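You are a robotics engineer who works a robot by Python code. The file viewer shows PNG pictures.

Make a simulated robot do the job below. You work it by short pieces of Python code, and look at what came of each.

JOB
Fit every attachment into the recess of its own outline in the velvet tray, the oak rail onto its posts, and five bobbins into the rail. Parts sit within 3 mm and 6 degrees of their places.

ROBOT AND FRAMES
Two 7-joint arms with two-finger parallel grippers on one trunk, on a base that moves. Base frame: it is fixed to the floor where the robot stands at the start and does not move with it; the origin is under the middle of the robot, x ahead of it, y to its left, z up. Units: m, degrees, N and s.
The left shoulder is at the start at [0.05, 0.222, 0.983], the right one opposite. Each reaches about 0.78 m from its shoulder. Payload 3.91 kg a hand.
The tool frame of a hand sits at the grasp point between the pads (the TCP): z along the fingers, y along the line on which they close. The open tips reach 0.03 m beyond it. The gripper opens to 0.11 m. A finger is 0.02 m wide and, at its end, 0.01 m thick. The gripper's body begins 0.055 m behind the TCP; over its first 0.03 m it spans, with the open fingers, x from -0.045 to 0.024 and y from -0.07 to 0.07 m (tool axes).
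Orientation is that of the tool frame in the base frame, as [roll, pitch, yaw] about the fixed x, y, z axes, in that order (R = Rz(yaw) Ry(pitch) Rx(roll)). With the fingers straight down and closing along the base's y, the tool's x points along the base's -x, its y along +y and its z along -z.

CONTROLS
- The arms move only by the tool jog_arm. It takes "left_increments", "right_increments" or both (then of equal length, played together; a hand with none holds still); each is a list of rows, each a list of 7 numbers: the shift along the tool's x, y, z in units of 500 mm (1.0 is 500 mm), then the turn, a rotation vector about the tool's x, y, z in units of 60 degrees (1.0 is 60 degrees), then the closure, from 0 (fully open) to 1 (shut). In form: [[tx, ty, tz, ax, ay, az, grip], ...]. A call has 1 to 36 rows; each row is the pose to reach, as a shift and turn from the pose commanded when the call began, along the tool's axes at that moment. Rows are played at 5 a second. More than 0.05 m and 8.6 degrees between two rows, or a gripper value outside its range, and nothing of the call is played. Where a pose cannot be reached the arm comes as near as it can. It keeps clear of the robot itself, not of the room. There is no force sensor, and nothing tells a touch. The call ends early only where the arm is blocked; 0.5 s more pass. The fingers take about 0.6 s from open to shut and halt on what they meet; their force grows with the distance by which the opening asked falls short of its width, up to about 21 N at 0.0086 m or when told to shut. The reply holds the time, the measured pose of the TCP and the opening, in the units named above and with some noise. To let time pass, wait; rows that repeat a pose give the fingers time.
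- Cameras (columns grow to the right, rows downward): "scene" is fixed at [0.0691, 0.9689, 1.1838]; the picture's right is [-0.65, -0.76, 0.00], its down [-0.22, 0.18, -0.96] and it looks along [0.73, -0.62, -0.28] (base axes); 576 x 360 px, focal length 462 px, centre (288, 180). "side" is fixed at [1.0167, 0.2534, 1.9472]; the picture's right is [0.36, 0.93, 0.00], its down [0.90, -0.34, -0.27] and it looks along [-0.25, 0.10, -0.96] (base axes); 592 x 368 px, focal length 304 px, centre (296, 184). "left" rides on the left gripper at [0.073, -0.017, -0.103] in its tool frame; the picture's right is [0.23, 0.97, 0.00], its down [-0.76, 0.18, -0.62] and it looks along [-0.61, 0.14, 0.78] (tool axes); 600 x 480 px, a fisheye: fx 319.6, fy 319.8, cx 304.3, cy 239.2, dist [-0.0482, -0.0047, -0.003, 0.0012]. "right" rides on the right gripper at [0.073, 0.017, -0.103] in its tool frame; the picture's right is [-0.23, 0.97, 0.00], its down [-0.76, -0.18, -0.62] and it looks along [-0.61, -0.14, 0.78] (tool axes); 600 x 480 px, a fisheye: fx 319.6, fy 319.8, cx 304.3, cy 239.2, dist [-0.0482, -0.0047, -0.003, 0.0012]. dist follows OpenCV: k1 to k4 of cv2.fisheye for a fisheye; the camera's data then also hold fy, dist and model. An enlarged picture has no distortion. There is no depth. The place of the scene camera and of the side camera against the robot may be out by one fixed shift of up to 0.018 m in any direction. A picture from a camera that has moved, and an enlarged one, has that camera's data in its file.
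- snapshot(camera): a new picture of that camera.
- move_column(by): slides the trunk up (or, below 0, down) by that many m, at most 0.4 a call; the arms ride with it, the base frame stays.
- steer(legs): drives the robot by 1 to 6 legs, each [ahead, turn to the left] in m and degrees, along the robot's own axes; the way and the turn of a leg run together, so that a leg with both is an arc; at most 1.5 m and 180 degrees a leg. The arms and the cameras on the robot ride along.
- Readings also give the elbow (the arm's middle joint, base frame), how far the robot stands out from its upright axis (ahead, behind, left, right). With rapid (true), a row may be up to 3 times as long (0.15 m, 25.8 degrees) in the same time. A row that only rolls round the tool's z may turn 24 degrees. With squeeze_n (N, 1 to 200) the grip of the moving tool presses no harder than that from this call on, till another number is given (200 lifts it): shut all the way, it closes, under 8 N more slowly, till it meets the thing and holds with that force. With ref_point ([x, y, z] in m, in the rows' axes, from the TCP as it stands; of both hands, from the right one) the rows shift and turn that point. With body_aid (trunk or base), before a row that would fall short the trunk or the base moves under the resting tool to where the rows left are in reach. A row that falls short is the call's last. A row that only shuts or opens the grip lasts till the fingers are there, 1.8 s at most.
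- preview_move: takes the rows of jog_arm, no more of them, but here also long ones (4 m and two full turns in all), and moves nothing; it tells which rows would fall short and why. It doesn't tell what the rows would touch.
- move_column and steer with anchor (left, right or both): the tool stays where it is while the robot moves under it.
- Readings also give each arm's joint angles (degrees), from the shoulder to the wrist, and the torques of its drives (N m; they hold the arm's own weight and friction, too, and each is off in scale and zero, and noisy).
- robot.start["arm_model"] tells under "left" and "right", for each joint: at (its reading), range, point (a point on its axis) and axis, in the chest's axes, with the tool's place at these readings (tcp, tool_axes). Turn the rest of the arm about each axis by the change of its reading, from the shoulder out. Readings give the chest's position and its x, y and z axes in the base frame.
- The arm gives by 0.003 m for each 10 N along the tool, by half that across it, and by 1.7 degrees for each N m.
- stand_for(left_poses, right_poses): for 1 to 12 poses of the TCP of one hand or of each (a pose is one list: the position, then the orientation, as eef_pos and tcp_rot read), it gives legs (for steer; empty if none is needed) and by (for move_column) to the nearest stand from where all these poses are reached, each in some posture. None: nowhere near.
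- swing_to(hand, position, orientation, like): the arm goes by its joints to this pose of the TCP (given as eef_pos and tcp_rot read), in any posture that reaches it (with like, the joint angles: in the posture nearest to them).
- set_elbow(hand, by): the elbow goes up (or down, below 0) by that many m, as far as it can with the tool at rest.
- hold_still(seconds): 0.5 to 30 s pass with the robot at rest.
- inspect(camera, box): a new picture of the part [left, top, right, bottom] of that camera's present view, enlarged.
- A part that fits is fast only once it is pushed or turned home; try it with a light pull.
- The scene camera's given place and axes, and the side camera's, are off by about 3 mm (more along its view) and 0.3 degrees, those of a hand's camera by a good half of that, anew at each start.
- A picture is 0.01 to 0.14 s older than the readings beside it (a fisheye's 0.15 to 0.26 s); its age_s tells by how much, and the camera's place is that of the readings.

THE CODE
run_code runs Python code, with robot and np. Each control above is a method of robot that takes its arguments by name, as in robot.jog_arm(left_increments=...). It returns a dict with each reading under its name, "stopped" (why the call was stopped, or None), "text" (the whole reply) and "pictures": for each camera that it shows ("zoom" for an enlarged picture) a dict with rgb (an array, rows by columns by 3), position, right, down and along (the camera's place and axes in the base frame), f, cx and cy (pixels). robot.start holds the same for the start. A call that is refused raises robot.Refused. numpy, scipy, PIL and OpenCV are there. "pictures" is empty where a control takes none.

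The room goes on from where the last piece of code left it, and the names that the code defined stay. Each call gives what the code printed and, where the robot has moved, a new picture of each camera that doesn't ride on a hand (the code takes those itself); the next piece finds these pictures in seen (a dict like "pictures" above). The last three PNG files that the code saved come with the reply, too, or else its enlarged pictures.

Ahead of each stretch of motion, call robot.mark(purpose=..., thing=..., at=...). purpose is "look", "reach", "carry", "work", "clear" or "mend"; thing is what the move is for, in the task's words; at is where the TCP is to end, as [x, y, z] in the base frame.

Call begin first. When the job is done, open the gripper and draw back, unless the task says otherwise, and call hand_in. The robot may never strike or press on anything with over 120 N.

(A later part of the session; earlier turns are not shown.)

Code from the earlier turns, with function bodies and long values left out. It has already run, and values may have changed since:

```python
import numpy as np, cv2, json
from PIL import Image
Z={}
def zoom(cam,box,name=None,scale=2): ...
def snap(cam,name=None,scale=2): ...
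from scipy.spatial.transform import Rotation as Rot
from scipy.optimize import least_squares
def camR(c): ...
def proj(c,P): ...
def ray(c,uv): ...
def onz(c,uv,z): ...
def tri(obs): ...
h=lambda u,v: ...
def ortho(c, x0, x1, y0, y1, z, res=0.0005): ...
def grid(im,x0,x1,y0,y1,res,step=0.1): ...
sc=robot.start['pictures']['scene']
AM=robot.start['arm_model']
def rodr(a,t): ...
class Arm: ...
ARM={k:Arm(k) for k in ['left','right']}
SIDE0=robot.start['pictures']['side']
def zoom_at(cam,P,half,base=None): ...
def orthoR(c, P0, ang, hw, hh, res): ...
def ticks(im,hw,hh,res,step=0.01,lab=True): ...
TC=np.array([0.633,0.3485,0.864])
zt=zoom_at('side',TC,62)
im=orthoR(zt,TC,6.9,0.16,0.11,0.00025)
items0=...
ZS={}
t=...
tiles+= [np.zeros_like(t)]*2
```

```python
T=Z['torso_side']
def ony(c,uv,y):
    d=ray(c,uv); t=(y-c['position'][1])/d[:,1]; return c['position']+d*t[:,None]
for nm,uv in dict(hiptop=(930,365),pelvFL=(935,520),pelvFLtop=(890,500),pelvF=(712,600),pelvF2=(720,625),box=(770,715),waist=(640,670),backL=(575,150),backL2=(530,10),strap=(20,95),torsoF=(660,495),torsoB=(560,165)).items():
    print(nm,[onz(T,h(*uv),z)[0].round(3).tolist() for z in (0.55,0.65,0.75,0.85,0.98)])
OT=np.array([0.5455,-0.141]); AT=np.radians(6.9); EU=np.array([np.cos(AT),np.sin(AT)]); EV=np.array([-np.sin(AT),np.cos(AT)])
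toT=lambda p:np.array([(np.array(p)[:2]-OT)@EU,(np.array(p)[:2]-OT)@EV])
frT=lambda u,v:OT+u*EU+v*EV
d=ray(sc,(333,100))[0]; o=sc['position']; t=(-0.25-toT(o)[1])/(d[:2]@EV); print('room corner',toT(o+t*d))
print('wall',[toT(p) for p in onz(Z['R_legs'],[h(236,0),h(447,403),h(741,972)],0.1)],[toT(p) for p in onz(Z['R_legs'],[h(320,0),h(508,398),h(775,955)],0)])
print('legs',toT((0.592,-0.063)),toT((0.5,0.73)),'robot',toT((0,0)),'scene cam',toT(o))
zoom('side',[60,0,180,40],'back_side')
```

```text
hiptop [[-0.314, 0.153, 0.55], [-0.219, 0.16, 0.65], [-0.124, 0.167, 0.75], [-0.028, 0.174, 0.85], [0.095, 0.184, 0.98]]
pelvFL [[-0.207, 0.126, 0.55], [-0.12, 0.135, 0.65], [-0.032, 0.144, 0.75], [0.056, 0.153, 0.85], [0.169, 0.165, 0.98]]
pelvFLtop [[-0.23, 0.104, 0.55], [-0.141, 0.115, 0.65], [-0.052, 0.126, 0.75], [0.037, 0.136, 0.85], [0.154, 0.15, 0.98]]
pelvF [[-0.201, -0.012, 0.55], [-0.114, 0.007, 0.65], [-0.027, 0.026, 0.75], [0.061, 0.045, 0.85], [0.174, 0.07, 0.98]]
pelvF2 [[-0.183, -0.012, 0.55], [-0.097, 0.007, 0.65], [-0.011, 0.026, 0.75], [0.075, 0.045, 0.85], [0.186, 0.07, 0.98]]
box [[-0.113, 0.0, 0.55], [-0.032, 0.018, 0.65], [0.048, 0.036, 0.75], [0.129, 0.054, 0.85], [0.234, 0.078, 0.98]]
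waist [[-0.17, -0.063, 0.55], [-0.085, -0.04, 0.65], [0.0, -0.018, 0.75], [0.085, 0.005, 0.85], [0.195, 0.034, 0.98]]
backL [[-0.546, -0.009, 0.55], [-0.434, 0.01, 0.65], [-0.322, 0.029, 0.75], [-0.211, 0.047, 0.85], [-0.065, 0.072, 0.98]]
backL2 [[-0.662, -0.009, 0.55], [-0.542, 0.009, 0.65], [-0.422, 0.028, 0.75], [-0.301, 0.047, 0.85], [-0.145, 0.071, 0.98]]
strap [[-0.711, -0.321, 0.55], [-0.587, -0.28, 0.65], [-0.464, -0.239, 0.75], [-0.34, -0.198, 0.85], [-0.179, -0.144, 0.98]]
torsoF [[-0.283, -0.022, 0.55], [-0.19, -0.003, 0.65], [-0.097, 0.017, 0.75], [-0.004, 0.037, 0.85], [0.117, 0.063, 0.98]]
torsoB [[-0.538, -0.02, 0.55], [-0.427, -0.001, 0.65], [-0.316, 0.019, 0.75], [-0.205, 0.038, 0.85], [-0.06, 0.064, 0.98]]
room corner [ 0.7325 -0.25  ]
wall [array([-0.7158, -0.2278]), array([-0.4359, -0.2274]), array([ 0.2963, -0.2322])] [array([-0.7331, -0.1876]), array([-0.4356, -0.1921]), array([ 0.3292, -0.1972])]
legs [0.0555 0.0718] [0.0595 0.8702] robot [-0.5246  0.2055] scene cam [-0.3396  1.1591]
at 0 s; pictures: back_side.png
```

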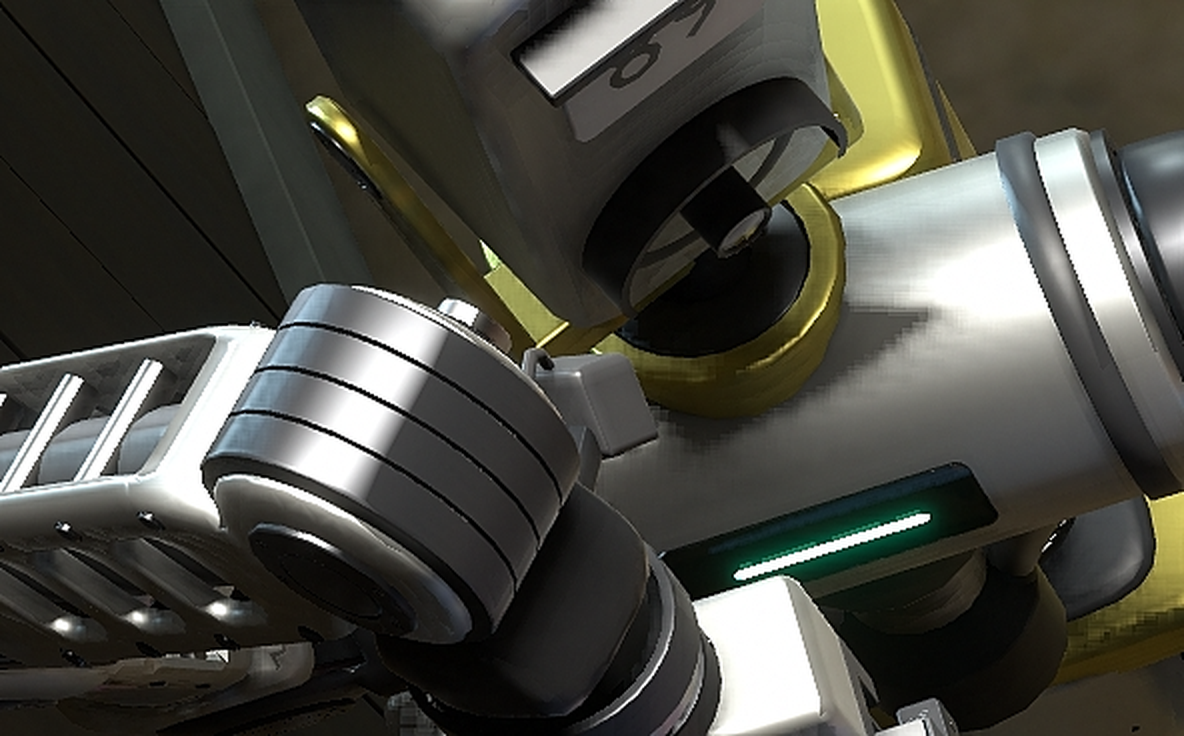

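```python
import time
def Rz(d): return Rot.from_euler('z',d,degrees=True).as_matrix()
def eul(R): return [float(x) for x in Rot.from_matrix(R).as_euler('xyz',degrees=True)]
def probe(x,y,th,by):
    out={}
    for hand in ['left','right']:
        P=[]
        for q in ([100,10,0,25,0,10,0],[160,15,0,25,0,10,0],[110,70,0,25,0,10,0]):
            p,R=ARM[hand].fk(np.array(q,float))
            P.append([float(a) for a in Rz(th)@p+[x,y,0.983+by]]+eul(Rz(th)@R))
        out[hand+'_poses']=P
    r=robot.stand_for(**out)
    if r.get('legs') is None: return None
    px=py=a=0
    for d,t in r['legs']:
        px+=d*np.cos(np.radians(a)); py+=d*np.sin(np.radians(a)); a+=t
    return (round(px,3),round(py,3),round(a,1),r['by'])
t0=time.time()
for x,y in [(0.3,0.3),(0.3,0.375),(0.375,0.15),(0.375,0.225),(0.375,0.3)]:
    for th in (0,60,-30):
        if time.time()-t0>100: break
        print((x,y,th),toT((x,y)).round(3),probe(x,y,th,0.0),round(time.time()-t0,1))
```

```text
(0.3, 0.3, 0) [-0.191  0.467] (np.float64(0.3), np.float64(0.3), 0.0, 0.2) 0.2
(0.3, 0.3, 60) [-0.191  0.467] None 0.4
(0.3, 0.3, -30) [-0.191  0.467] (np.float64(0.3), np.float64(0.3), -30.0, 0.2) 0.6
(0.3, 0.375, 0) [-0.182  0.542] (np.float64(0.3), np.float64(0.375), 0.0, 0.2) 0.8
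(0.3, 0.375, 60) [-0.182  0.542] None 0.9
(0.3, 0.375, -30) [-0.182  0.542] None 1.1
(0.375, 0.15, 0) [-0.134  0.309] None 1.4
(0.375, 0.15, 60) [-0.134  0.309] None 1.6
(0.375, 0.15, -30) [-0.134  0.309] None 1.8
(0.375, 0.225, 0) [-0.125  0.384] None 2.0
(0.375, 0.225, 60) [-0.125  0.384] None 2.2
(0.375, 0.225, -30) [-0.125  0.384] None 2.4
(0.375, 0.3, 0) [-0.116  0.458] None 2.6
(0.375, 0.3, 60) [-0.116  0.458] None 2.8
(0.375, 0.3, -30) [-0.116  0.458] None 2.9
at 0 s; pictures: scene, side
```

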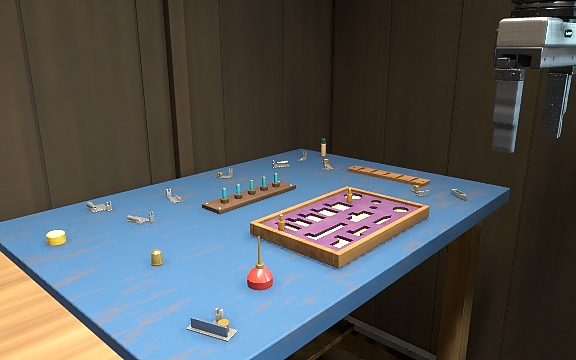

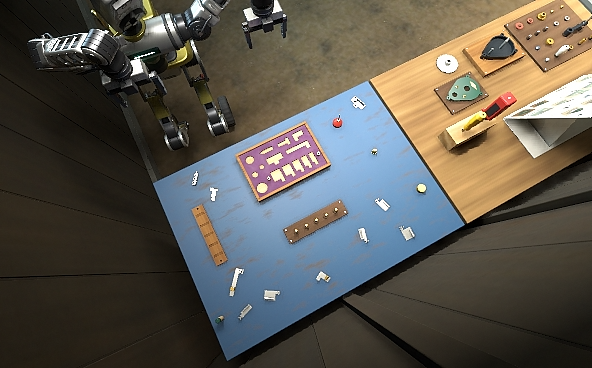

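```python
def probe(x,y,th,by):
    out={}
    for hand in ['left','right']:
        P=[]
        for q in ([100,10,0,25,0,10,0],[160,15,0,25,0,10,0],[110,70,0,25,0,10,0],[-45,20,0,25,0,10,0]):
            p,R=ARM[hand].fk(np.array(q,float))
            w=Rz(th)@p+[x,y,0.983+by]
            if w[2]<0.9 and toT(w)[0]>-0.15: continue
            P.append([float(a) for a in w]+eul(Rz(th)@R))
        out[hand+'_poses']=P
    r=robot.stand_for(**out)
    if r.get('legs') is None: return None
    px=py=a=0
    for d,t in r['legs']:
        px+=d*np.cos(np.radians(a)); py+=d*np.sin(np.radians(a)); a+=t
    return (float(round(px,3)),float(round(py,3)),round(a,1),r['by'])
for x,y in [(0.3,0.15),(0.3,0.225),(0.3,0.3),(0.3,0.375),(0.3,0.45),(0.375,0.15),(0.375,0.225)]:
  for by in (-0.1,0,0.1):
    print((x,y,by),toT((x,y)).round(3),[(th,probe(x,y,th,by)) for th in (-60,-30,0,30,60)])
```

```text
(0.3, 0.15, -0.1) [-0.209  0.318] [(-60, None), (-30, None), (0, None), (30, None), (60, None)]
(0.3, 0.15, 0) [-0.209  0.318] [(-60, None), (-30, None), (0, None), (30, None), (60, None)]
(0.3, 0.15, 0.1) [-0.209  0.318] [(-60, None), (-30, None), (0, None), (30, None), (60, None)]
(0.3, 0.225, -0.1) [-0.2    0.393] [(-60, None), (-30, None), (0, None), (30, None), (60, None)]
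(0.3, 0.225, 0) [-0.2    0.393] [(-60, None), (-30, None), (0, None), (30, None), (60, None)]
(0.3, 0.225, 0.1) [-0.2    0.393] [(-60, None), (-30, None), (0, None), (30, None), (60, None)]
(0.3, 0.3, -0.1) [-0.191  0.467] [(-60, None), (-30, None), (0, None), (30, None), (60, None)]
(0.3, 0.3, 0) [-0.191  0.467] [(-60, None), (-30, None), (0, None), (30, None), (60, None)]
(0.3, 0.3, 0.1) [-0.191  0.467] [(-60, None), (-30, None), (0, None), (30, None), (60, None)]
(0.3, 0.375, -0.1) [-0.182  0.542] [(-60, None), (-30, None), (0, None), (30, None), (60, None)]
(0.3, 0.375, 0) [-0.182  0.542] [(-60, None), (-30, None), (0, None), (30, None), (60, None)]
(0.3, 0.375, 0.1) [-0.182  0.542] [(-60, None), (-30, None), (0, None), (30, None), (60, None)]
(0.3, 0.45, -0.1) [-0.173  0.616] [(-60, None), (-30, None), (0, None), (30, None), (60, None)]
(0.3, 0.45, 0) [-0.173  0.616] [(-60, None), (-30, None), (0, None), (30, None), (60, None)]
(0.3, 0.45, 0.1) [-0.173  0.616] [(-60, None), (-30, None), (0, None), (30, None), (60, None)]
(0.375, 0.15, -0.1) [-0.134  0.309] [(-60, None), (-30, None), (0, None), (30, None), (60, None)]
(0.375, 0.15, 0) [-0.134  0.309] [(-60, None), (-30, None), (0, None), (30, None), (60, None)]
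(0.375, 0.15, 0.1) [-0.134  0.309] [(-60, None), (-30, None), (0, None), (30, None), (60, None)]
(0.375, 0.225, -0.1) [-0.125  0.384] [(-60, None), (-30, None), (0, None), (30, None), (60, None)]
(0.375, 0.225, 0) [-0.125  0.384] [(-60, None), (-30, None), (0, None), (30, None), (60, None)]
(0.375, 0.225, 0.1) [-0.125  0.384] [(-60, None), (-30, None), (0, None), (30, None), (60, None)]
at 0 s; pictures: scene, side
```

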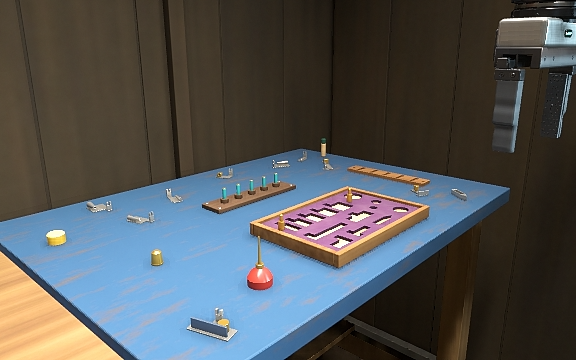

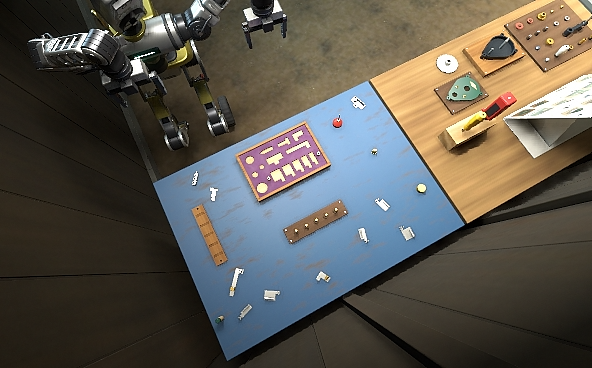

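```python
zoom('scene',[470,0,576,160],'fing_scene')
zoom('left',[130,130,230,260],'fingL',1.5)
zoom('scene',[205,160,301,220],'bob_scene')
```

```text
at 0 s; pictures: fing_scene.png, fingL.png, bob_scene.png
```

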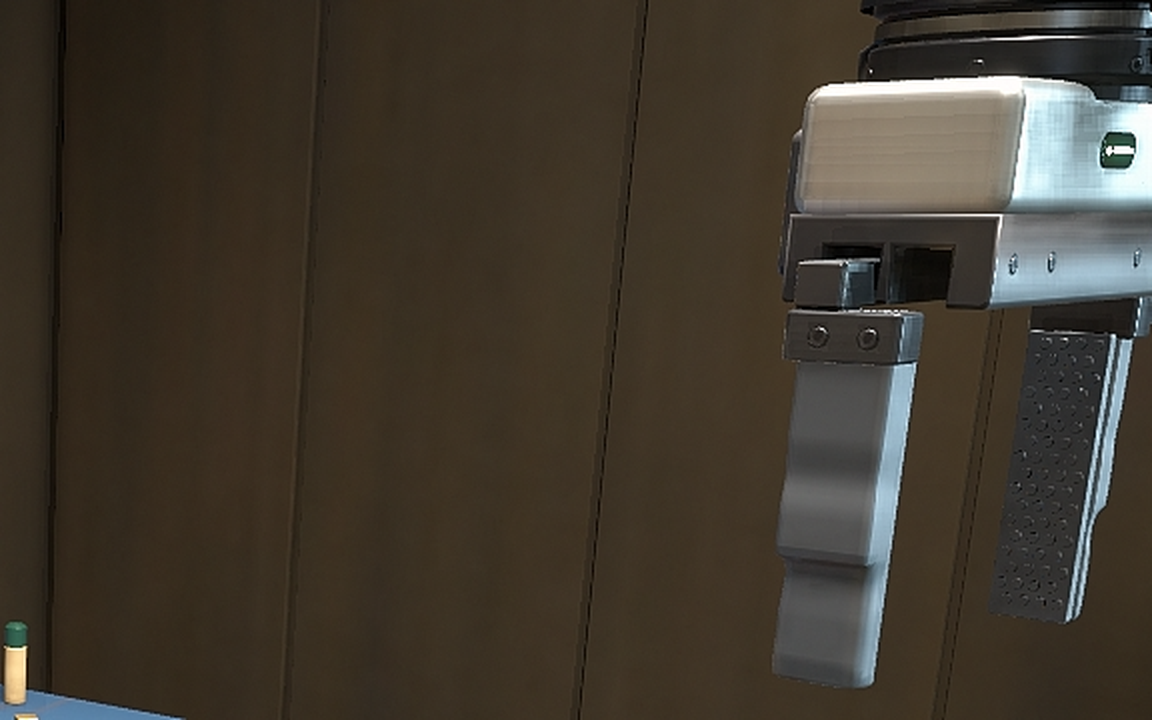

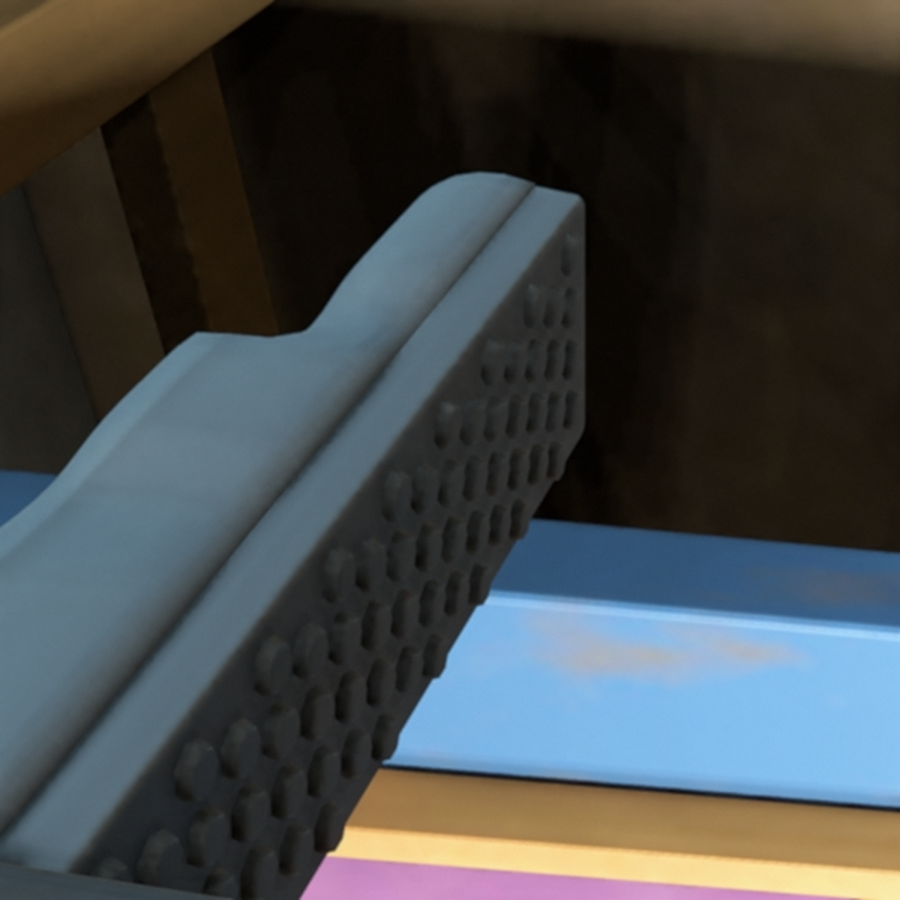

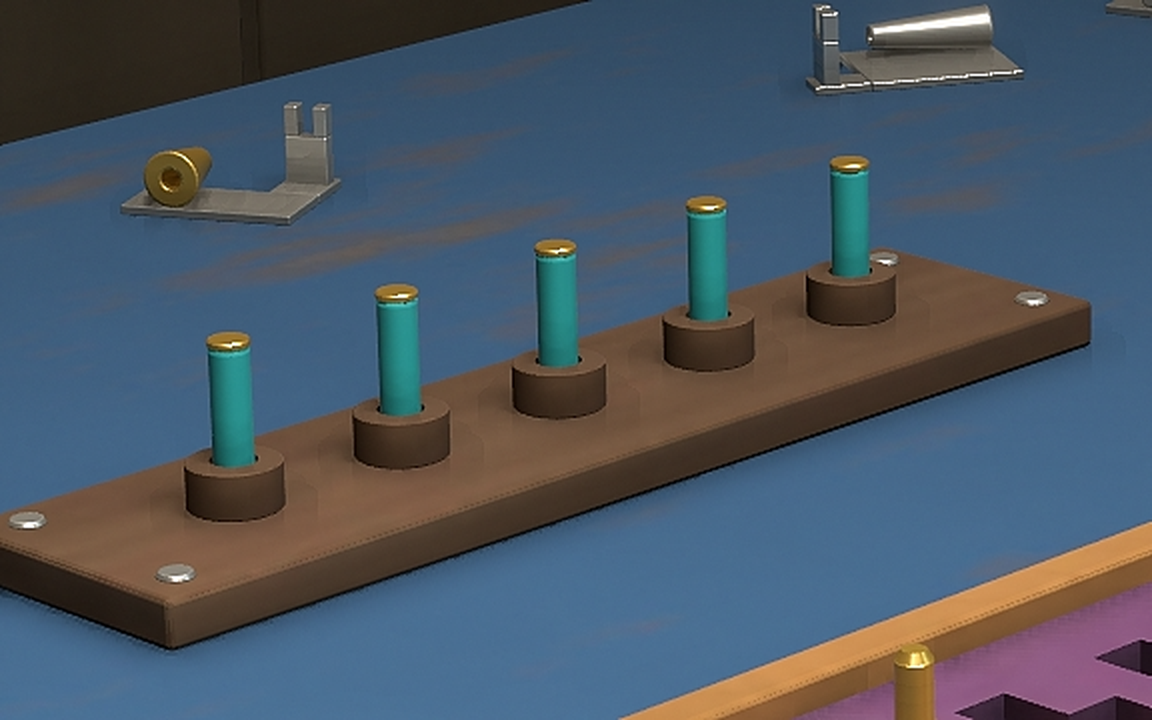

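```python
def vert(c,uv,xy):
    # height at which the ray passes the vertical line through xy
    d=ray(c,uv)[0]; o=c['position']; t=((np.array(xy)-o[:2])@d[:2])/(d[:2]@d[:2]); return o[2]+t*d[2]
def hgt(c,bot,top,zt=0.845):
    p=onz(c,h(*bot),zt)[0]; return p.round(4),round((vert(c,h(*top),p[:2])-zt)*1000,1)
A=Z['a_scene'];B=Z['b_scene'];Cc=Z['c_scene'];D=Z['d_scene'];E=Z['bob_scene'];TS=Z['tray_scene']
print('table z from tray corner',vert(TS,h(569,610),tri([(Z['tray_side'],h(779,10)),(TS,h(569,533))])[0][:2]))
print('hem3 fork',hgt(A,(805,338),(800,267)))
print('hem3 plate',hgt(A,(722,352),(722,347)))
print('hem3 cone small end',hgt(A,(718,338),(718,312)))
print('hem5 fork',hgt(A,(500,256),(493,191)))
print('hem5 cone small',hgt(A,(394,256),(394,224)),'big',hgt(A,(356,234),(356,192)))
print('wax',hgt(A,(122,484),(114,419)))
print('thimble',hgt(A,(843,637),(836,541)))
print('case',hgt(B,(984,196),(986,66)))
print('tucker block',hgt(B,(1003,260),(1003,222)))
print('oil side',hgt(Cc,(636,361),(635,318)),'collar',hgt(Cc,(636,326),(634,205)),'tip',hgt(Cc,(636,326),(630,40)))
print('ruffler blade',hgt(Cc,(436,650),(434,584)),'knob',hgt(Cc,(418,608),(417,552)),'fork',hgt(Cc,(395,562),(391,475)))
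print('guide fence',hgt(D,(384,423),(382,364)),'knob',hgt(D,(360,368),(360,298)))
print('shuttle',hgt(D,(938,474),(943,423)))
print('rail',hgt(D,(429,311),(430,277)))
print('board',hgt(E,(174,650),(172,605)))
p=onz(E,h(235,498),0.855)[0];print('bob',p,vert(E,h(234,462),p[:2]),vert(E,h(228,339),p[:2]))
dist=np.linalg.norm(p-E['position']); print('bob dia',42/2/E['f']*dist*1000,45/2/E['f']*dist*1000,'cup',100/2/E['f']*dist*1000)
p=np.array([0.6609,0.4809]); print('post',[vert(TS,h(238,v),p) for v in (386,340,299)])
p=onz(TS,h(573,435),0.864)[0]; print('recess depth',hgt(TS,(652,448),(652,448),0.864), vert(TS,h(586,361),onz(TS,h(586,346),0.864)[0][:2]))
ZR=zoom_at('side',[0.795,0.005,0.855],55)
im=orthoR(ZR,[0.795,0.005,0.855],96,0.125,0.03,0.0002); a=ticks(im,0.125,0.03,0.0002)
ZB=zoom_at('side',[0.889,0.38,0.855],55)
im=orthoR(ZB,[0.889,0.38,0.889],6.9,0.125,0.04,0.0002); b=ticks(im,0.125,0.04,0.0002)
Image.fromarray(np.vstack([a,b])).save('rail_o.png')
```

```text
table z from tray corner 0.8466744780888382
hem3 fork (array([0.8924, 0.6236, 0.845 ]), np.float64(20.7))
hem3 plate (array([0.8973, 0.6452, 0.845 ]), np.float64(1.4))
hem3 cone small end (array([0.9078, 0.6418, 0.845 ]), np.float64(7.6))
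hem5 fork (array([1.0115, 0.6639, 0.845 ]), np.float64(20.1))
hem5 cone small (array([1.0316, 0.6876, 0.845 ]), np.float64(9.8)) big (array([1.0583, 0.6898, 0.845 ]), np.float64(13.1))
wax (array([0.9097, 0.7938, 0.845 ]), np.float64(17.2))
thimble (array([0.7172, 0.6945, 0.845 ]), np.float64(23.3))
case (array([ 1.0749, -0.0297,  0.845 ]), np.float64(54.2))
tucker block (array([0.9953, 0.0383, 0.845 ]), np.float64(14.9))
oil side (array([0.5436, 0.6189, 0.845 ]), np.float64(11.5)) collar (array([0.557 , 0.6088, 0.845 ]), np.float64(32.6)) tip (array([0.557 , 0.6088, 0.845 ]), np.float64(75.6))
ruffler blade (array([0.4795, 0.717 , 0.845 ]), np.float64(15.2)) knob (array([0.4937, 0.7122, 0.845 ]), np.float64(13.1)) fork (array([0.5106, 0.707 , 0.845 ]), np.float64(20.8))
guide fence (array([0.6444, 0.0869, 0.845 ]), np.float64(12.3)) knob (array([0.6685, 0.0602, 0.845 ]), np.float64(15.0))
shuttle (array([0.5564, 0.0313, 0.845 ]), np.float64(10.4))
rail (array([0.6823, 0.0154, 0.845 ]), np.float64(7.6))
board (array([0.8428, 0.4982, 0.845 ]), np.float64(8.2))
bob [0.8789 0.4621 0.855 ] 0.8618557355806423 0.8851012358506629
bob dia 7.661507945227618 8.208758512743877 cup 18.24168558387528
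post [np.float64(0.8639976499208284), np.float64(0.8793174193129536), np.float64(0.8928365767788842)]
recess depth (array([0.5467, 0.4191, 0.864 ]), np.float64(0.0)) 0.8588070520118325
at 0 s; pictures: rail_o.png
```

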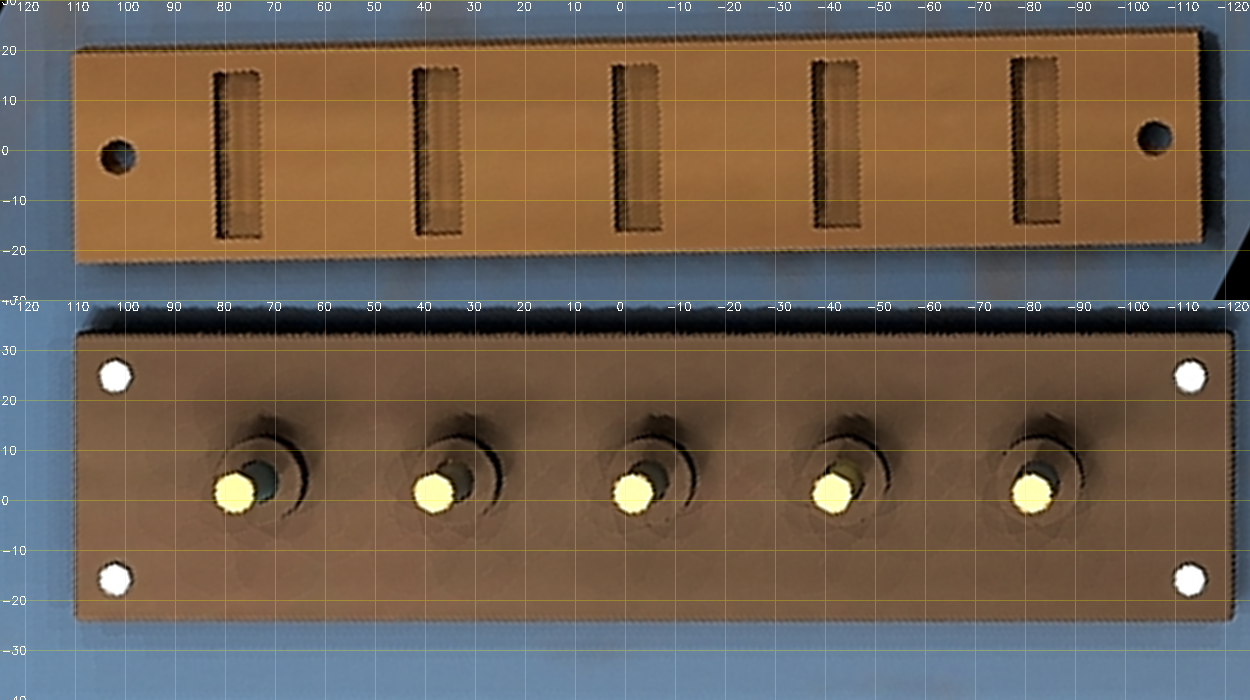

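```python
ps=[];al=[]
for i in range(8):
    r=robot.snapshot(camera='right'); c=r['pictures']['right']; ps.append(c['position']); al.append(np.r_[c['along'],c['right']])
print(r.keys()); print(r['text'])
print(np.array(ps),np.std(al,0))
r=robot.preview_move(right_increments=[[0,0,0.02,0,0,0,0]]); print(r.keys(), r['text'])
r=robot.inspect(camera='right',box=[280,170,400,270]); print(r['text'],{a:b for a,b in r['pictures']['zoom'].items() if a!='rgb'},r['pictures']['zoom']['rgb'].shape)
print([m for m in dir(robot) if not m.startswith('_')])
```

```text
dict_keys(['stopped', 'text', 'taken', 'pictures'])
taken
[[0.3308 0.0211 1.262 ]
 [0.3308 0.0211 1.262 ]
 [0.3308 0.0211 1.262 ]
 [0.3308 0.0211 1.262 ]
 [0.3308 0.0211 1.262 ]
 [0.3308 0.0211 1.262 ]
 [0.3308 0.0211 1.262 ]
 [0.3308 0.0211 1.262 ]] [0. 0. 0. 0. 0. 0.]
dict_keys(['stopped', 'text', 'every row is in reach', 'pictures']) every row is in reach
4.76 times; it has an f, cx and cy of its own {'position': array([0.3308, 0.0211, 1.262 ]), 'right': array([0.2274, 0.9738, 0.0005]), 'down': array([ 0.7615, -0.1782,  0.6233]), 'along': array([ 0.6071, -0.1413, -0.782 ]), 'f': 1522.6, 'cx': 118.2, 'cy': 397.4, 'age_s': 0.213} (600, 600, 3)
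['Refused', 'start']
at 0 s; pictures: scene, side, 218_zoom.png
```

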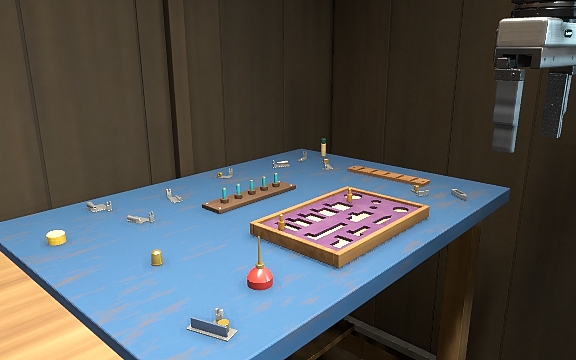

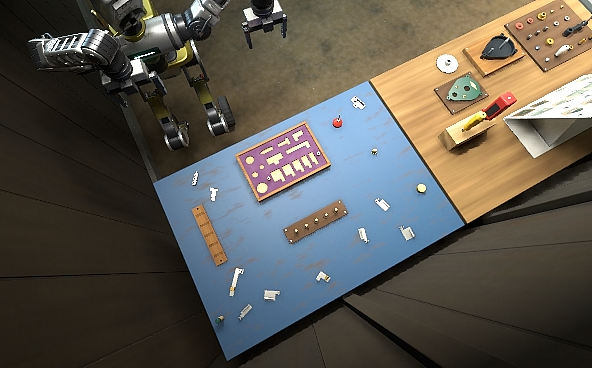

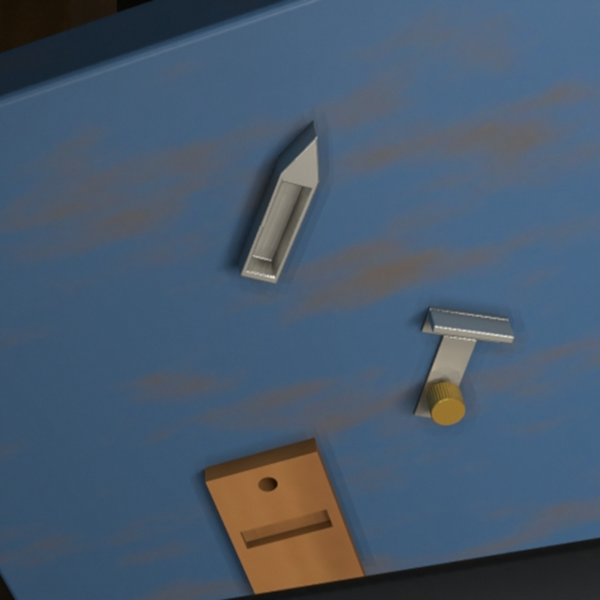

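```python
from scipy.ndimage import map_coordinates, gaussian_filter, gaussian_filter1d
def T4(R=np.eye(3),p=(0,0,0)):
    T=np.eye(4); T[:3,:3]=R; T[:3,3]=p; return T
def app(T,P): return np.atleast_2d(P)@T[:3,:3].T+T[:3,3]
inv=np.linalg.inv
def circ(r,n=48,c=(0,0)): a=np.arange(n)*2*np.pi/n; return np.stack([c[0]+r*np.cos(a),c[1]+r*np.sin(a)],1)
def ccw(p):
    p=np.array(p,float); A=np.sum(p[:,0]*np.roll(p[:,1],-1)-np.roll(p[:,0],-1)*p[:,1]); return p if A>0 else p[::-1]
def offs(p,d):
    p=ccw(p); e=np.roll(p,-1,0)-p; e/=np.linalg.norm(e,axis=1)[:,None]; n=np.stack([e[:,1],-e[:,0]],1); n0=np.roll(n,1,0)
    return p+d*(n+n0)/(1+np.sum(n*n0,1))[:,None]
def hem(w): return ccw([(3,5),(-49,5),(-49,5-w),(-11,5-w),(-11,-5),(3,-5)])
OUT=dict(hem1=hem(16),hem2=hem(21),hem3=hem(26),hem4=hem(31),hem5=hem(36),
 tucker=ccw([(7,7),(-21,7),(-21,-85),(-7,-85),(-7,-7),(7,-7)]),
 binder=ccw([(3,6),(-11,6),(-11,34),(-29,34),(-29,-6),(3,-6)]),
 ruffler=ccw([(6,8),(-6,8),(-6,30),(-29,30),(-29,-30),(-6,-30),(-6,-8),(6,-8)]),
 guide=ccw([(14,1),(-14,1),(-14,-9),(-6,-9),(-6,-45),(6,-45),(6,-9),(14,-9)]),
 shuttle=ccw([(6,20),(-6,20),(-6,-20),(0,-34),(6,-20)]),
 wax=circ(15),thimble=circ(10),case=circ(7.5),oil=circ(19),
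 rail=ccw([(21,112.5),(-21,112.5),(-21,-112.5),(21,-112.5)]))
THK={k:1.6 for k in OUT}; THK.update(shuttle=10.4,wax=15.5,thimble=2,case=50,oil=11.5,rail=8)
# place in tray frame (mm)
PL=dict(hem1=(70.3,108.3),hem2=(70.3,80.3),hem3=(70.3,47.3),hem4=(70.3,9.3),hem5=(70.3,-33.7),tucker=(-8.6,112.3),binder=(-49.7,85.3),ruffler=(-4.7,-24.6),guide=(-62.6,56.3),shuttle=(-64.7,-32.7),
 wax=(-60.5,-110.5),thimble=(1.4,-118.6),case=(-14.4,-82.7),oil=(59.2,-117.6),rail=(45,24))
def samples(poly,step=1.0,trim=1.0):
    P=[];N=[];I=[]
    for i,(a,b) in enumerate(zip(poly,np.roll(poly,-1,0))):
        L=np.linalg.norm(b-a); e=(b-a)/L; n=np.array([e[1],-e[0]])
        ts=[L/2] if len(poly)>20 else np.linspace(trim,L-trim,max(2,int((L-2*trim)/step)+1))
        for t in ts: P.append(a+e*t); N.append(n); I.append(i)
    return np.array(P),np.array(N),np.array(I)
def feat(c,kind):
    k='_f'+kind
    if k not in c:
        f=c['rgb'].astype(float)+8
        if kind=='blue': g=(f[...,2]-f[...,0])/(f[...,2]+f[...,0])*200
        elif kind=='lum': g=f@[0.3,0.55,0.15]
        elif kind=='green': g=f[...,1]
        elif kind=='purple': g=((f[...,0]+f[...,2])/2-f[...,1])/f.mean(2)*200
        c[k]=gaussian_filter(g,0.7)
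    return c[k]
def edge_search(c,P,Nw,kind,sign,rng,thr=1.5):
    # P world points, Nw world normals; sign=+1: feature rises along the normal; rng in m
    uv=proj(c,P); tg=np.cross(Nw,[0,0,1.0]) if not isinstance(Nw,tuple) else None
    un=proj(c,P+Nw*1e-3)-uv; ut=proj(c,P+tg*1e-3)-uv; ut/=np.linalg.norm(ut,axis=1)[:,None]
    n2=np.stack([ut[:,1],-ut[:,0]],1); sc_=np.sum(n2*un,1); n2*=np.sign(sc_)[:,None]; sc_=np.abs(sc_)
    R=max(3,int(np.ceil(rng*1000*np.median(sc_)))); s=np.arange(-R-1,R+1.01,0.5)
    F=feat(c,kind); prof=0
    for o in (-1.5,0,1.5):
        xy=uv[:,None,:]+n2[:,None,:]*s[None,:,None]+ut[:,None,:]*o-0.5
        prof=prof+map_coordinates(F,[xy[...,1],xy[...,0]],order=1,mode='nearest')/3
    g=np.gradient(prof,0.5,axis=1); sign=np.broadcast_to(sign,(len(P),))[:,None]; g=np.where(sign==0,np.abs(g),g*sign)
    g=gaussian_filter1d(g,1.0,axis=1)
    j=np.clip(np.argmax(g[:,1:-1],1)+1,1,len(s)-2); i=np.arange(len(P)); a,b,d=g[i,j-1],g[i,j],g[i,j+1]
    off=s[j]+0.5*np.clip(0.5*(a-d)/np.minimum(a-2*b+d,-1e-9),-1,1)
    H,W=F.shape; ok=(b>thr)&(j>1)&(j<len(s)-2)&(uv[:,0]>3)&(uv[:,0]<W-3)&(uv[:,1]>3)&(uv[:,1]<H-3)
    return uv+n2*off[:,None],n2,sc_,ok
def dT(x,dof):
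    v=np.zeros(6); v[dof]=x; return T4(Rot.from_rotvec(v[3:]/50).as_matrix(),v[:3]/1000)   # mm, and rad*50
def fit(cams,T,model,dof=(0,1,5),rngs=(0.003,0.0015,0.0007,0.0005),mask=None,ret=False):
    # model(c,T)->(P local m, N local, kind, sign)
    dof=list(dof); cams=cams if isinstance(cams,list) else [cams]
    for rng in rngs:
        D=[]
        for c in cams:
            P,N,kind,sg=model(c,T)
            q,n2,s_,ok=edge_search(c,app(T,P),N@T[:3,:3].T,kind,sg,rng)
            if mask is not None: ok&=mask(c,app(T,P))
            D.append((c,P[ok],q[ok],n2[ok],s_[ok],N[ok]))
        f=lambda x:np.concatenate([np.sum((proj(c,app(T@dT(x,dof),P))-q)*n2,1)/s_ for c,P,q,n2,s_,N in D if len(P)])
        r=least_squares(f,np.zeros(len(dof)),loss='cauchy',f_scale=max(0.12,rng*150)); T=T@dT(r.x,dof)
    res=r.fun; info='n=%d inl=%.0f%% med=%.2fmm'%(len(res),100*np.mean(np.abs(res)<0.3),np.median(np.abs(res)))
    return (T,info,D,res) if ret else (T,info)
def part_model(k,kind='blue',sg=1):
    P,N,I=samples(OUT[k])
    def m(c,T):
        o=app(inv(T),c['position'])[0]*1000; face=np.sum((o[:2]-P)*N,1)>0
        z=np.where(face,0,THK[k])
        return np.c_[P,z]/1000,np.c_[N,np.zeros(len(N))],kind,sg
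    return m
def yaw(T): return np.degrees(np.arctan2(T[1,0],T[0,0]))
def draw(im,c,P,col=(255,0,0),scale=1,closed=True):
    uv=(proj(c,P)*scale-0.5)*16
    cv2.polylines(im,[np.clip(uv,-1e6,1e6).astype(np.int32)],closed,col,1,cv2.LINE_AA,4)
def poly3(T,p,z): return app(T,np.c_[p,np.full(len(p),z)]/1000)
init=dict(hem1=((-6,23),-66.4,(-49,5)),hem2=((-26,12.5),-8.6,(-49,5)),hem3=((26.5,-3),-157,(-49,5)),hem4=((-22,-18),67,(-49,5)),hem5=((24.5,-14),-176.7,(-49,5)),
 tucker=((-42,13),58.7,(-21,7)),binder=((-22,0),-54,(-29,-6)),ruffler=((22,23),-66.5,(-29,30)),guide=((28,-1),68,(6,-45)),shuttle=((30.5,-6),242,(-6,20)),
 wax=((3,-4.5),0,(0,0)),thimble=((0,-4.5),0,(0,0)),case=((-1,0.5),0,(0,0)),oil=((3.5,-1.5),0,(0,0)))
PF={};tiles=[]
for k,(pt,a,ref) in init.items():
    R=Rz(a); p=np.r_[np.array(items0[k])+np.array(pt)/1000,0.845]-R@np.r_[ref,0]/1000
    T,info=fit(ZS[k],T4(R,p),part_model(k),dof=(0,1,5) if len(OUT[k])<20 else (0,1),rngs=(0.002,0.0015,0.001))
    PF[k]=T; print(k,T[:3,3],round(yaw(T),1),info)
    c=ZS[k]; im=cv2.resize(c['rgb'],None,fx=2,fy=2,interpolation=cv2.INTER_CUBIC); draw(im,c,poly3(T,OUT[k],1.6),scale=2)
    u,v=(proj(c,poly3(T,OUT[k],0).mean(0))[0]*2).astype(int); tiles.append(np.pad(im,((200,200),(200,200),(0,0)))[v+50:v+350,u+50:u+350])
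tiles.append(np.zeros_like(tiles[0]))
Image.fromarray(np.vstack([np.hstack(tiles[i:i+5]) for i in (0,5,10)])).save('fits.png')
```

```text
hem1 [1.0995 0.022  0.845 ] -65.6 n=124 inl=97% med=0.05mm
hem2 [1.0217 0.5202 0.845 ] -9.1 n=138 inl=93% med=0.11mm
hem3 [0.8992 0.6177 0.845 ] -157.4 n=148 inl=74% med=0.05mm
hem4 [1.0715 0.1698 0.845 ] 66.4 n=155 inl=100% med=0.04mm
hem5 [1.0206 0.6584 0.845 ] -176.6 n=168 inl=76% med=0.08mm
tucker [0.9591 0.0715 0.845 ] 57.5 n=206 inl=95% med=0.10mm
binder [1.079  0.3105 0.845 ] -54.9 n=138 inl=86% med=0.04mm
ruffler [0.511  0.7047 0.845 ] -65.6 n=178 inl=68% med=0.13mm
guide [0.6397 0.0705 0.845 ] 67.3 n=119 inl=82% med=0.10mm
shuttle [0.5838 0.0138 0.845 ] -119.4 n=115 inl=78% med=0.12mm
wax [0.9172 0.7901 0.845 ] 0.0 n=47 inl=94% med=0.07mm
thimble [0.7198 0.6914 0.845 ] 0.0 n=37 inl=70% med=0.11mm
case [ 1.079  -0.0378  0.845 ] 0.0 n=41 inl=59% med=0.22mm
oil [0.5581 0.6053 0.845 ] 0.0 n=45 inl=56% med=0.22mm
at 0 s; pictures: fits.png
```

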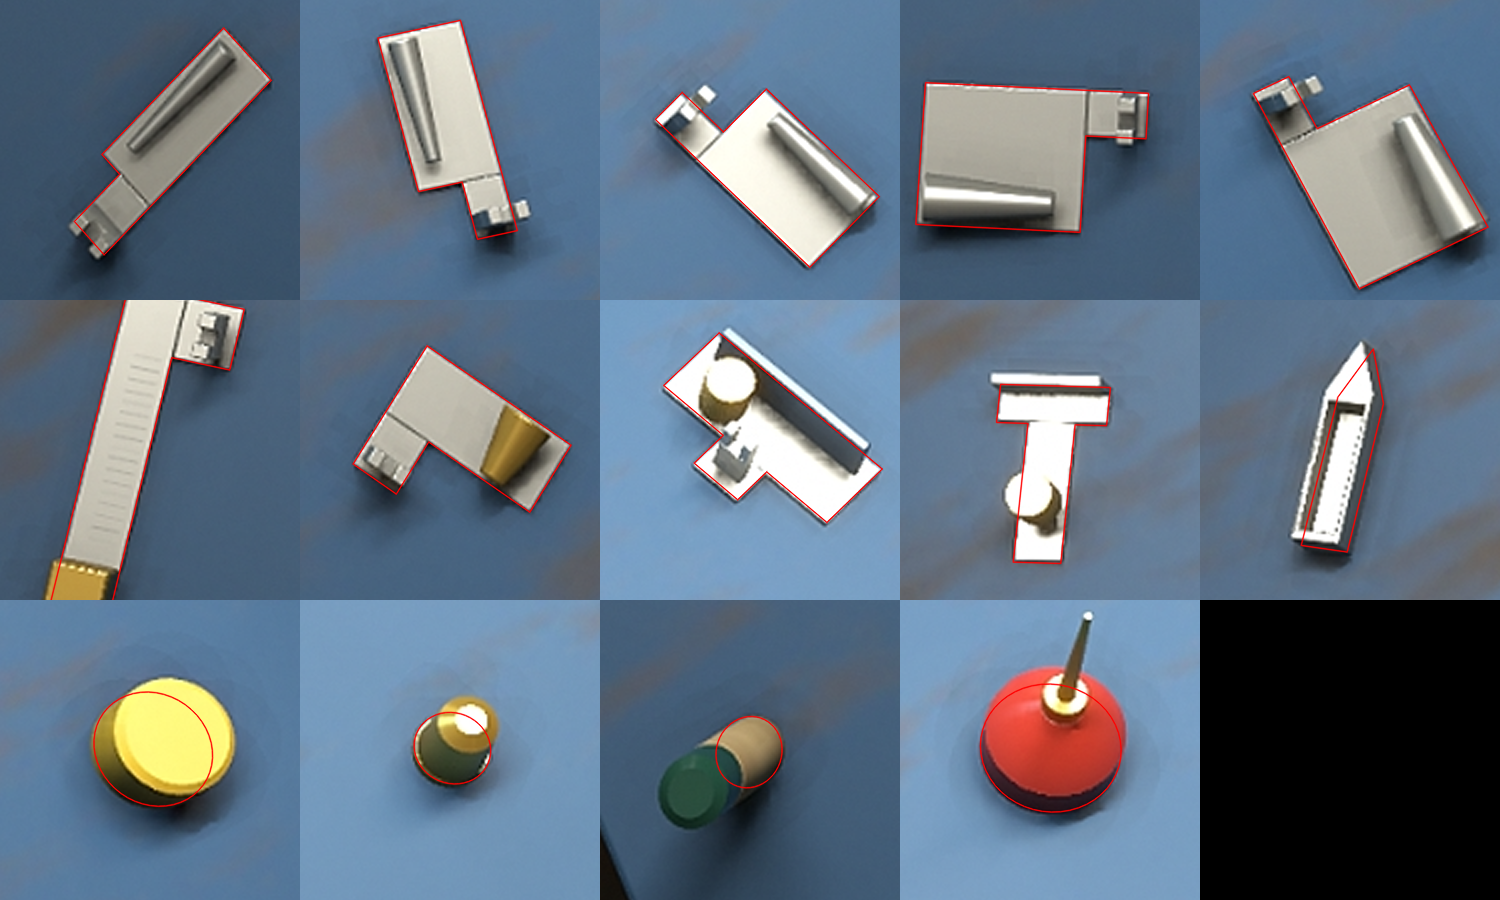

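```python
CLR=1.0; DEP=5.5
def recess_pts(k,step=1.0):
    P,N,I=samples(offs(OUT[k],CLR),step); return P,N,I
def rec_model(keys,useall=True):
    P=np.vstack([recess_pts(k)[0]+PL[k] for k in keys]); N=np.vstack([recess_pts(k)[1] for k in keys])
    def m(c,T):
        o=app(inv(T),c['position'])[0]*1000; d=o-np.c_[P,np.zeros(len(P))]
        vis=-np.sum(d[:,:2]*N,1)/d[:,2]   # >0: wall visible
        keep=(np.abs(vis)>0.06)&(useall|(vis<0))
        return np.c_[P,np.zeros(len(P))][keep]/1000,np.c_[N,np.zeros(len(N))][keep],'green',np.where(vis>0,1,-1)[keep]
    return m
KEYS=[k for k in OUT if k!='rail']
TF=T4(Rz(6.9),TC)
zt=Z['tray6']
TF,info=fit(zt,TF,rec_model(KEYS),rngs=(0.001,0.0008)); print(TF[:3,3],yaw(TF),info)
for k in KEYS:
    T,info,D,res=fit(zt,TF,rec_model([k]),dof=(0,1),rngs=(0.001,0.0008),ret=True)
    d=(inv(TF)@T)[:2,3]*1000; print(k,d.round(2),info,'mean res %.2f'%np.median(res))
c=zt; im=cv2.resize(c['rgb'],None,fx=2.5,fy=2.5,interpolation=cv2.INTER_CUBIC)
for k in KEYS: draw(im,c,poly3(TF,offs(OUT[k],CLR)+PL[k],0),scale=2.5,col=(0,255,0))
Image.fromarray(im[50:880,250:1250]).save('trayfit.png')
```

```text
[0.6326 0.3487 0.864 ] 6.877705162578188 n=1794 inl=85% med=0.12mm
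hem1 [0.13 0.03] n=136 inl=96% med=0.08mm mean res -0.05
hem2 [0.08 0.04] n=148 inl=97% med=0.10mm mean res -0.08
hem3 [0.06 0.01] n=158 inl=90% med=0.11mm mean res -0.06
hem4 [ 0.01 -0.01] n=167 inl=69% med=0.07mm mean res -0.02
hem5 [ 0.03 -0.03] n=176 inl=73% med=0.10mm mean res 0.00
tucker [-0.06  0.04] n=240 inl=98% med=0.09mm mean res 0.08
binder [0.09 0.04] n=143 inl=95% med=0.10mm mean res 0.05
ruffler [ 0.07 -0.11] n=187 inl=84% med=0.10mm mean res 0.07
guide [-0.05  0.04] n=146 inl=96% med=0.12mm mean res 0.07
shuttle [-0.02 -0.64] n=123 inl=82% med=0.12mm mean res -0.11
wax [-0.36 -0.27] n=44 inl=64% med=0.16mm mean res 0.06
thimble [-0.2  -0.26] n=42 inl=79% med=0.13mm mean res 0.09
case [-0.42 -0.18] n=43 inl=70% med=0.16mm mean res 0.08
oil [-0.03 -0.23] n=39 inl=74% med=0.11mm mean res 0.04
at 0 s; pictures: trayfit.png
```

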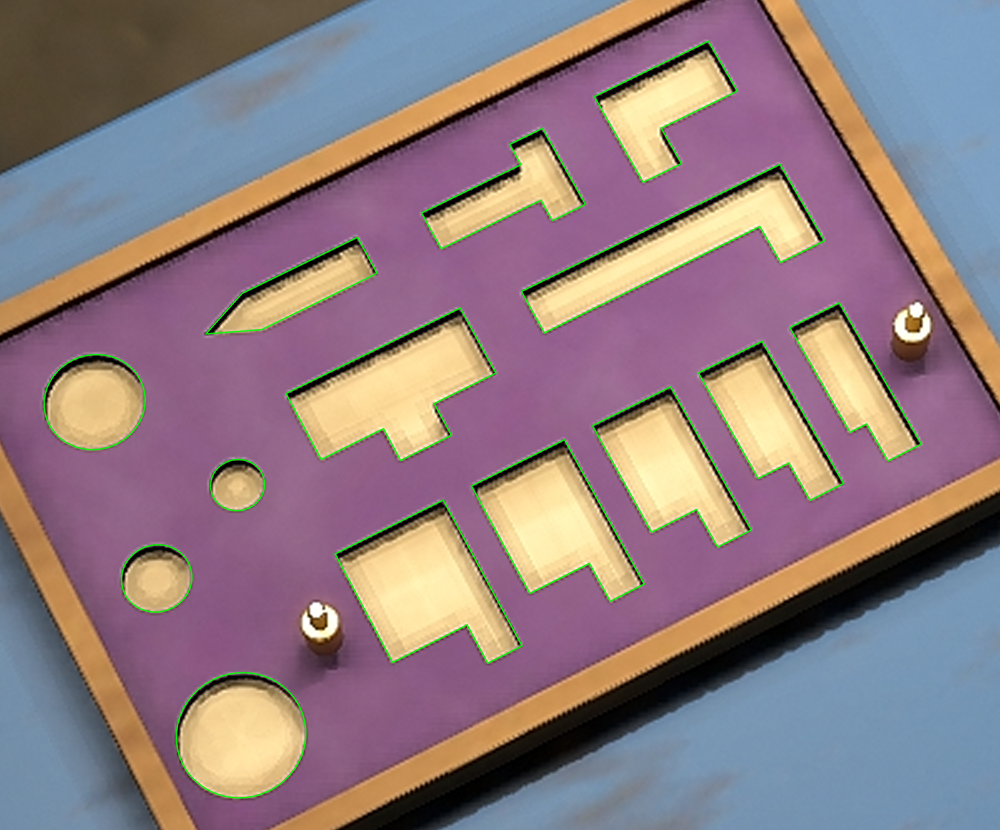

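```python
PL['shuttle']=(-64.7,-33.1);PL['wax']=(-60.8,-110.7);PL['case']=(-14.8,-82.8);PL['thimble']=(1.2,-118.7);PL['oil']=(59.2,-117.7)
zr=zoom('right',[470,125,590,245]); Z['R_tray0']=zr
zl=zoom('left',[150,225,310,305]); Z['L_tray0']=zl
def show(c,polys,name,scale=2,crop=None):
    im=cv2.resize(c['rgb'],None,fx=scale,fy=scale,interpolation=cv2.INTER_CUBIC)
    for P,col in polys: draw(im,c,P,col,scale)
    if crop is not None: im=im[crop[1]:crop[3],crop[0]:crop[2]]
    if name: Image.fromarray(im).save(name+'.png')
    return im
traypolys=lambda T,keys=KEYS,col=(0,255,0):[(poly3(T,offs(OUT[k],CLR)+PL[k],0),col) for k in keys]
T0=T4(TF[:3,:3],TF[:3,3]+[0.008,-0.003,-0.011])
a=show(zr,traypolys(T0),None,1.3); b=show(zl,traypolys(T0),None,1.3)
Image.fromarray(np.hstack([a,b])).save('t.png')
```

```text
at 0 s; pictures: t.png
```

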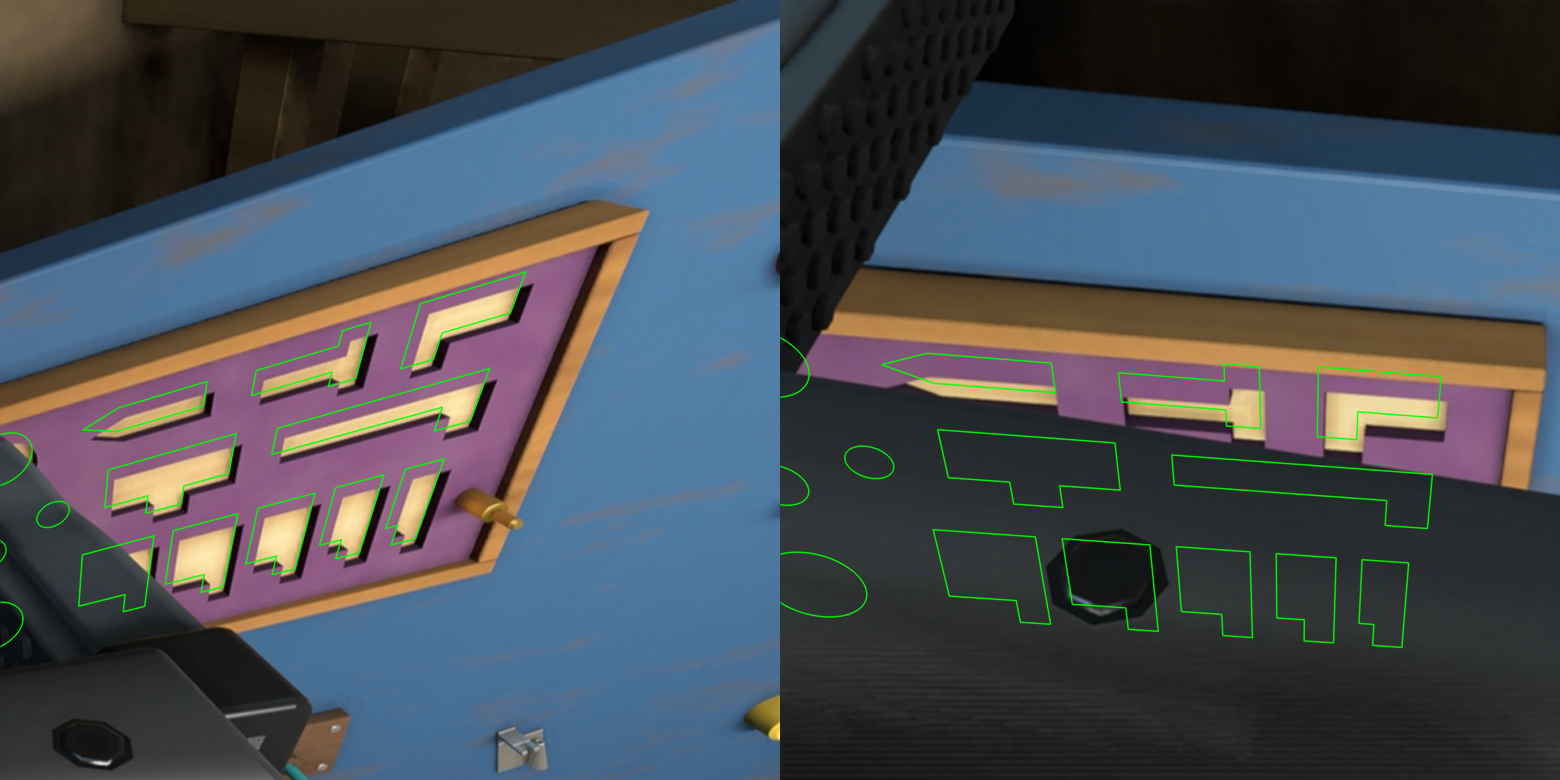

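```python
zs=zoom('right',[280,170,400,270]); Z['R_sh0']=zs
def tp(k,i): return app(TF,np.r_[(offs(OUT[k],CLR)+PL[k])[i],0]/1000)[0]
print(offs(OUT['binder'],CLR)+PL['binder'])
bn=lambda u,v:app(TF,np.array([u,v,0])/1000)[0]
obs=[(zr,np.array([534,283])/1.3,bn(-79.7,120.3)),(zr,np.array([428,314])/1.3,bn(-79.7,78.3)),(zr,np.array([95,437])/1.3,bn(-64.7,-69.6)),(zr,np.array([113,480])/1.3,bn(-34.7,-55.6)),
 (zl,np.array([1447-780,402])/1.3,bn(-79.7,120.3)),(zl,np.array([1327-780,393])/1.3,bn(-79.7,78.3)),(zl,np.array([905-780,383])/1.3,bn(-64.7,-69.6)),
 (zs,np.array([316,123]),app(PF['shuttle'],[0,-0.034,0])[0]),(zs,np.array([415,416]),app(PF['guide'],[-0.006,-0.045,0])[0])]
r=least_squares(lambda s:np.concatenate([(proj(c,P+s)[0]-uv)/c['f']*np.linalg.norm(P-c['position'])*1000 for c,uv,P in obs]),[0.01,0,-0.01],loss='soft_l1')
print(r.x,r.fun.round(1))
T1=T4(TF[:3,:3],TF[:3,3]+r.x)
keys=['hem1','hem2','hem3','hem4','tucker','binder','guide','shuttle','ruffler']
T2,info=fit(zr,T1,rec_model(keys),dof=(0,1,2,5),rngs=(0.002,0.001,0.001)); print(T2[:3,3]-TF[:3,3],yaw(T2),info)
```

```text
[[-45.7  92.3]
 [-59.7  92.3]
 [-59.7 120.3]
 [-79.7 120.3]
 [-79.7  78.3]
 [-45.7  78.3]]
[ 0.0133  0.0003 -0.0081] [-0.1  0.5  0.5  0.7 -2.5  1.9  1.7 -0.2  0.2 -2.3 -0.7 -2.5 -5.7  0.1  1.3 -0.9  1.1 -1.2]
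[ 0.0117 -0.0021 -0.0059] 6.957691570363916 n=1353 inl=84% med=0.11mm
at 0 s; pictures: 222_zoom.png
```

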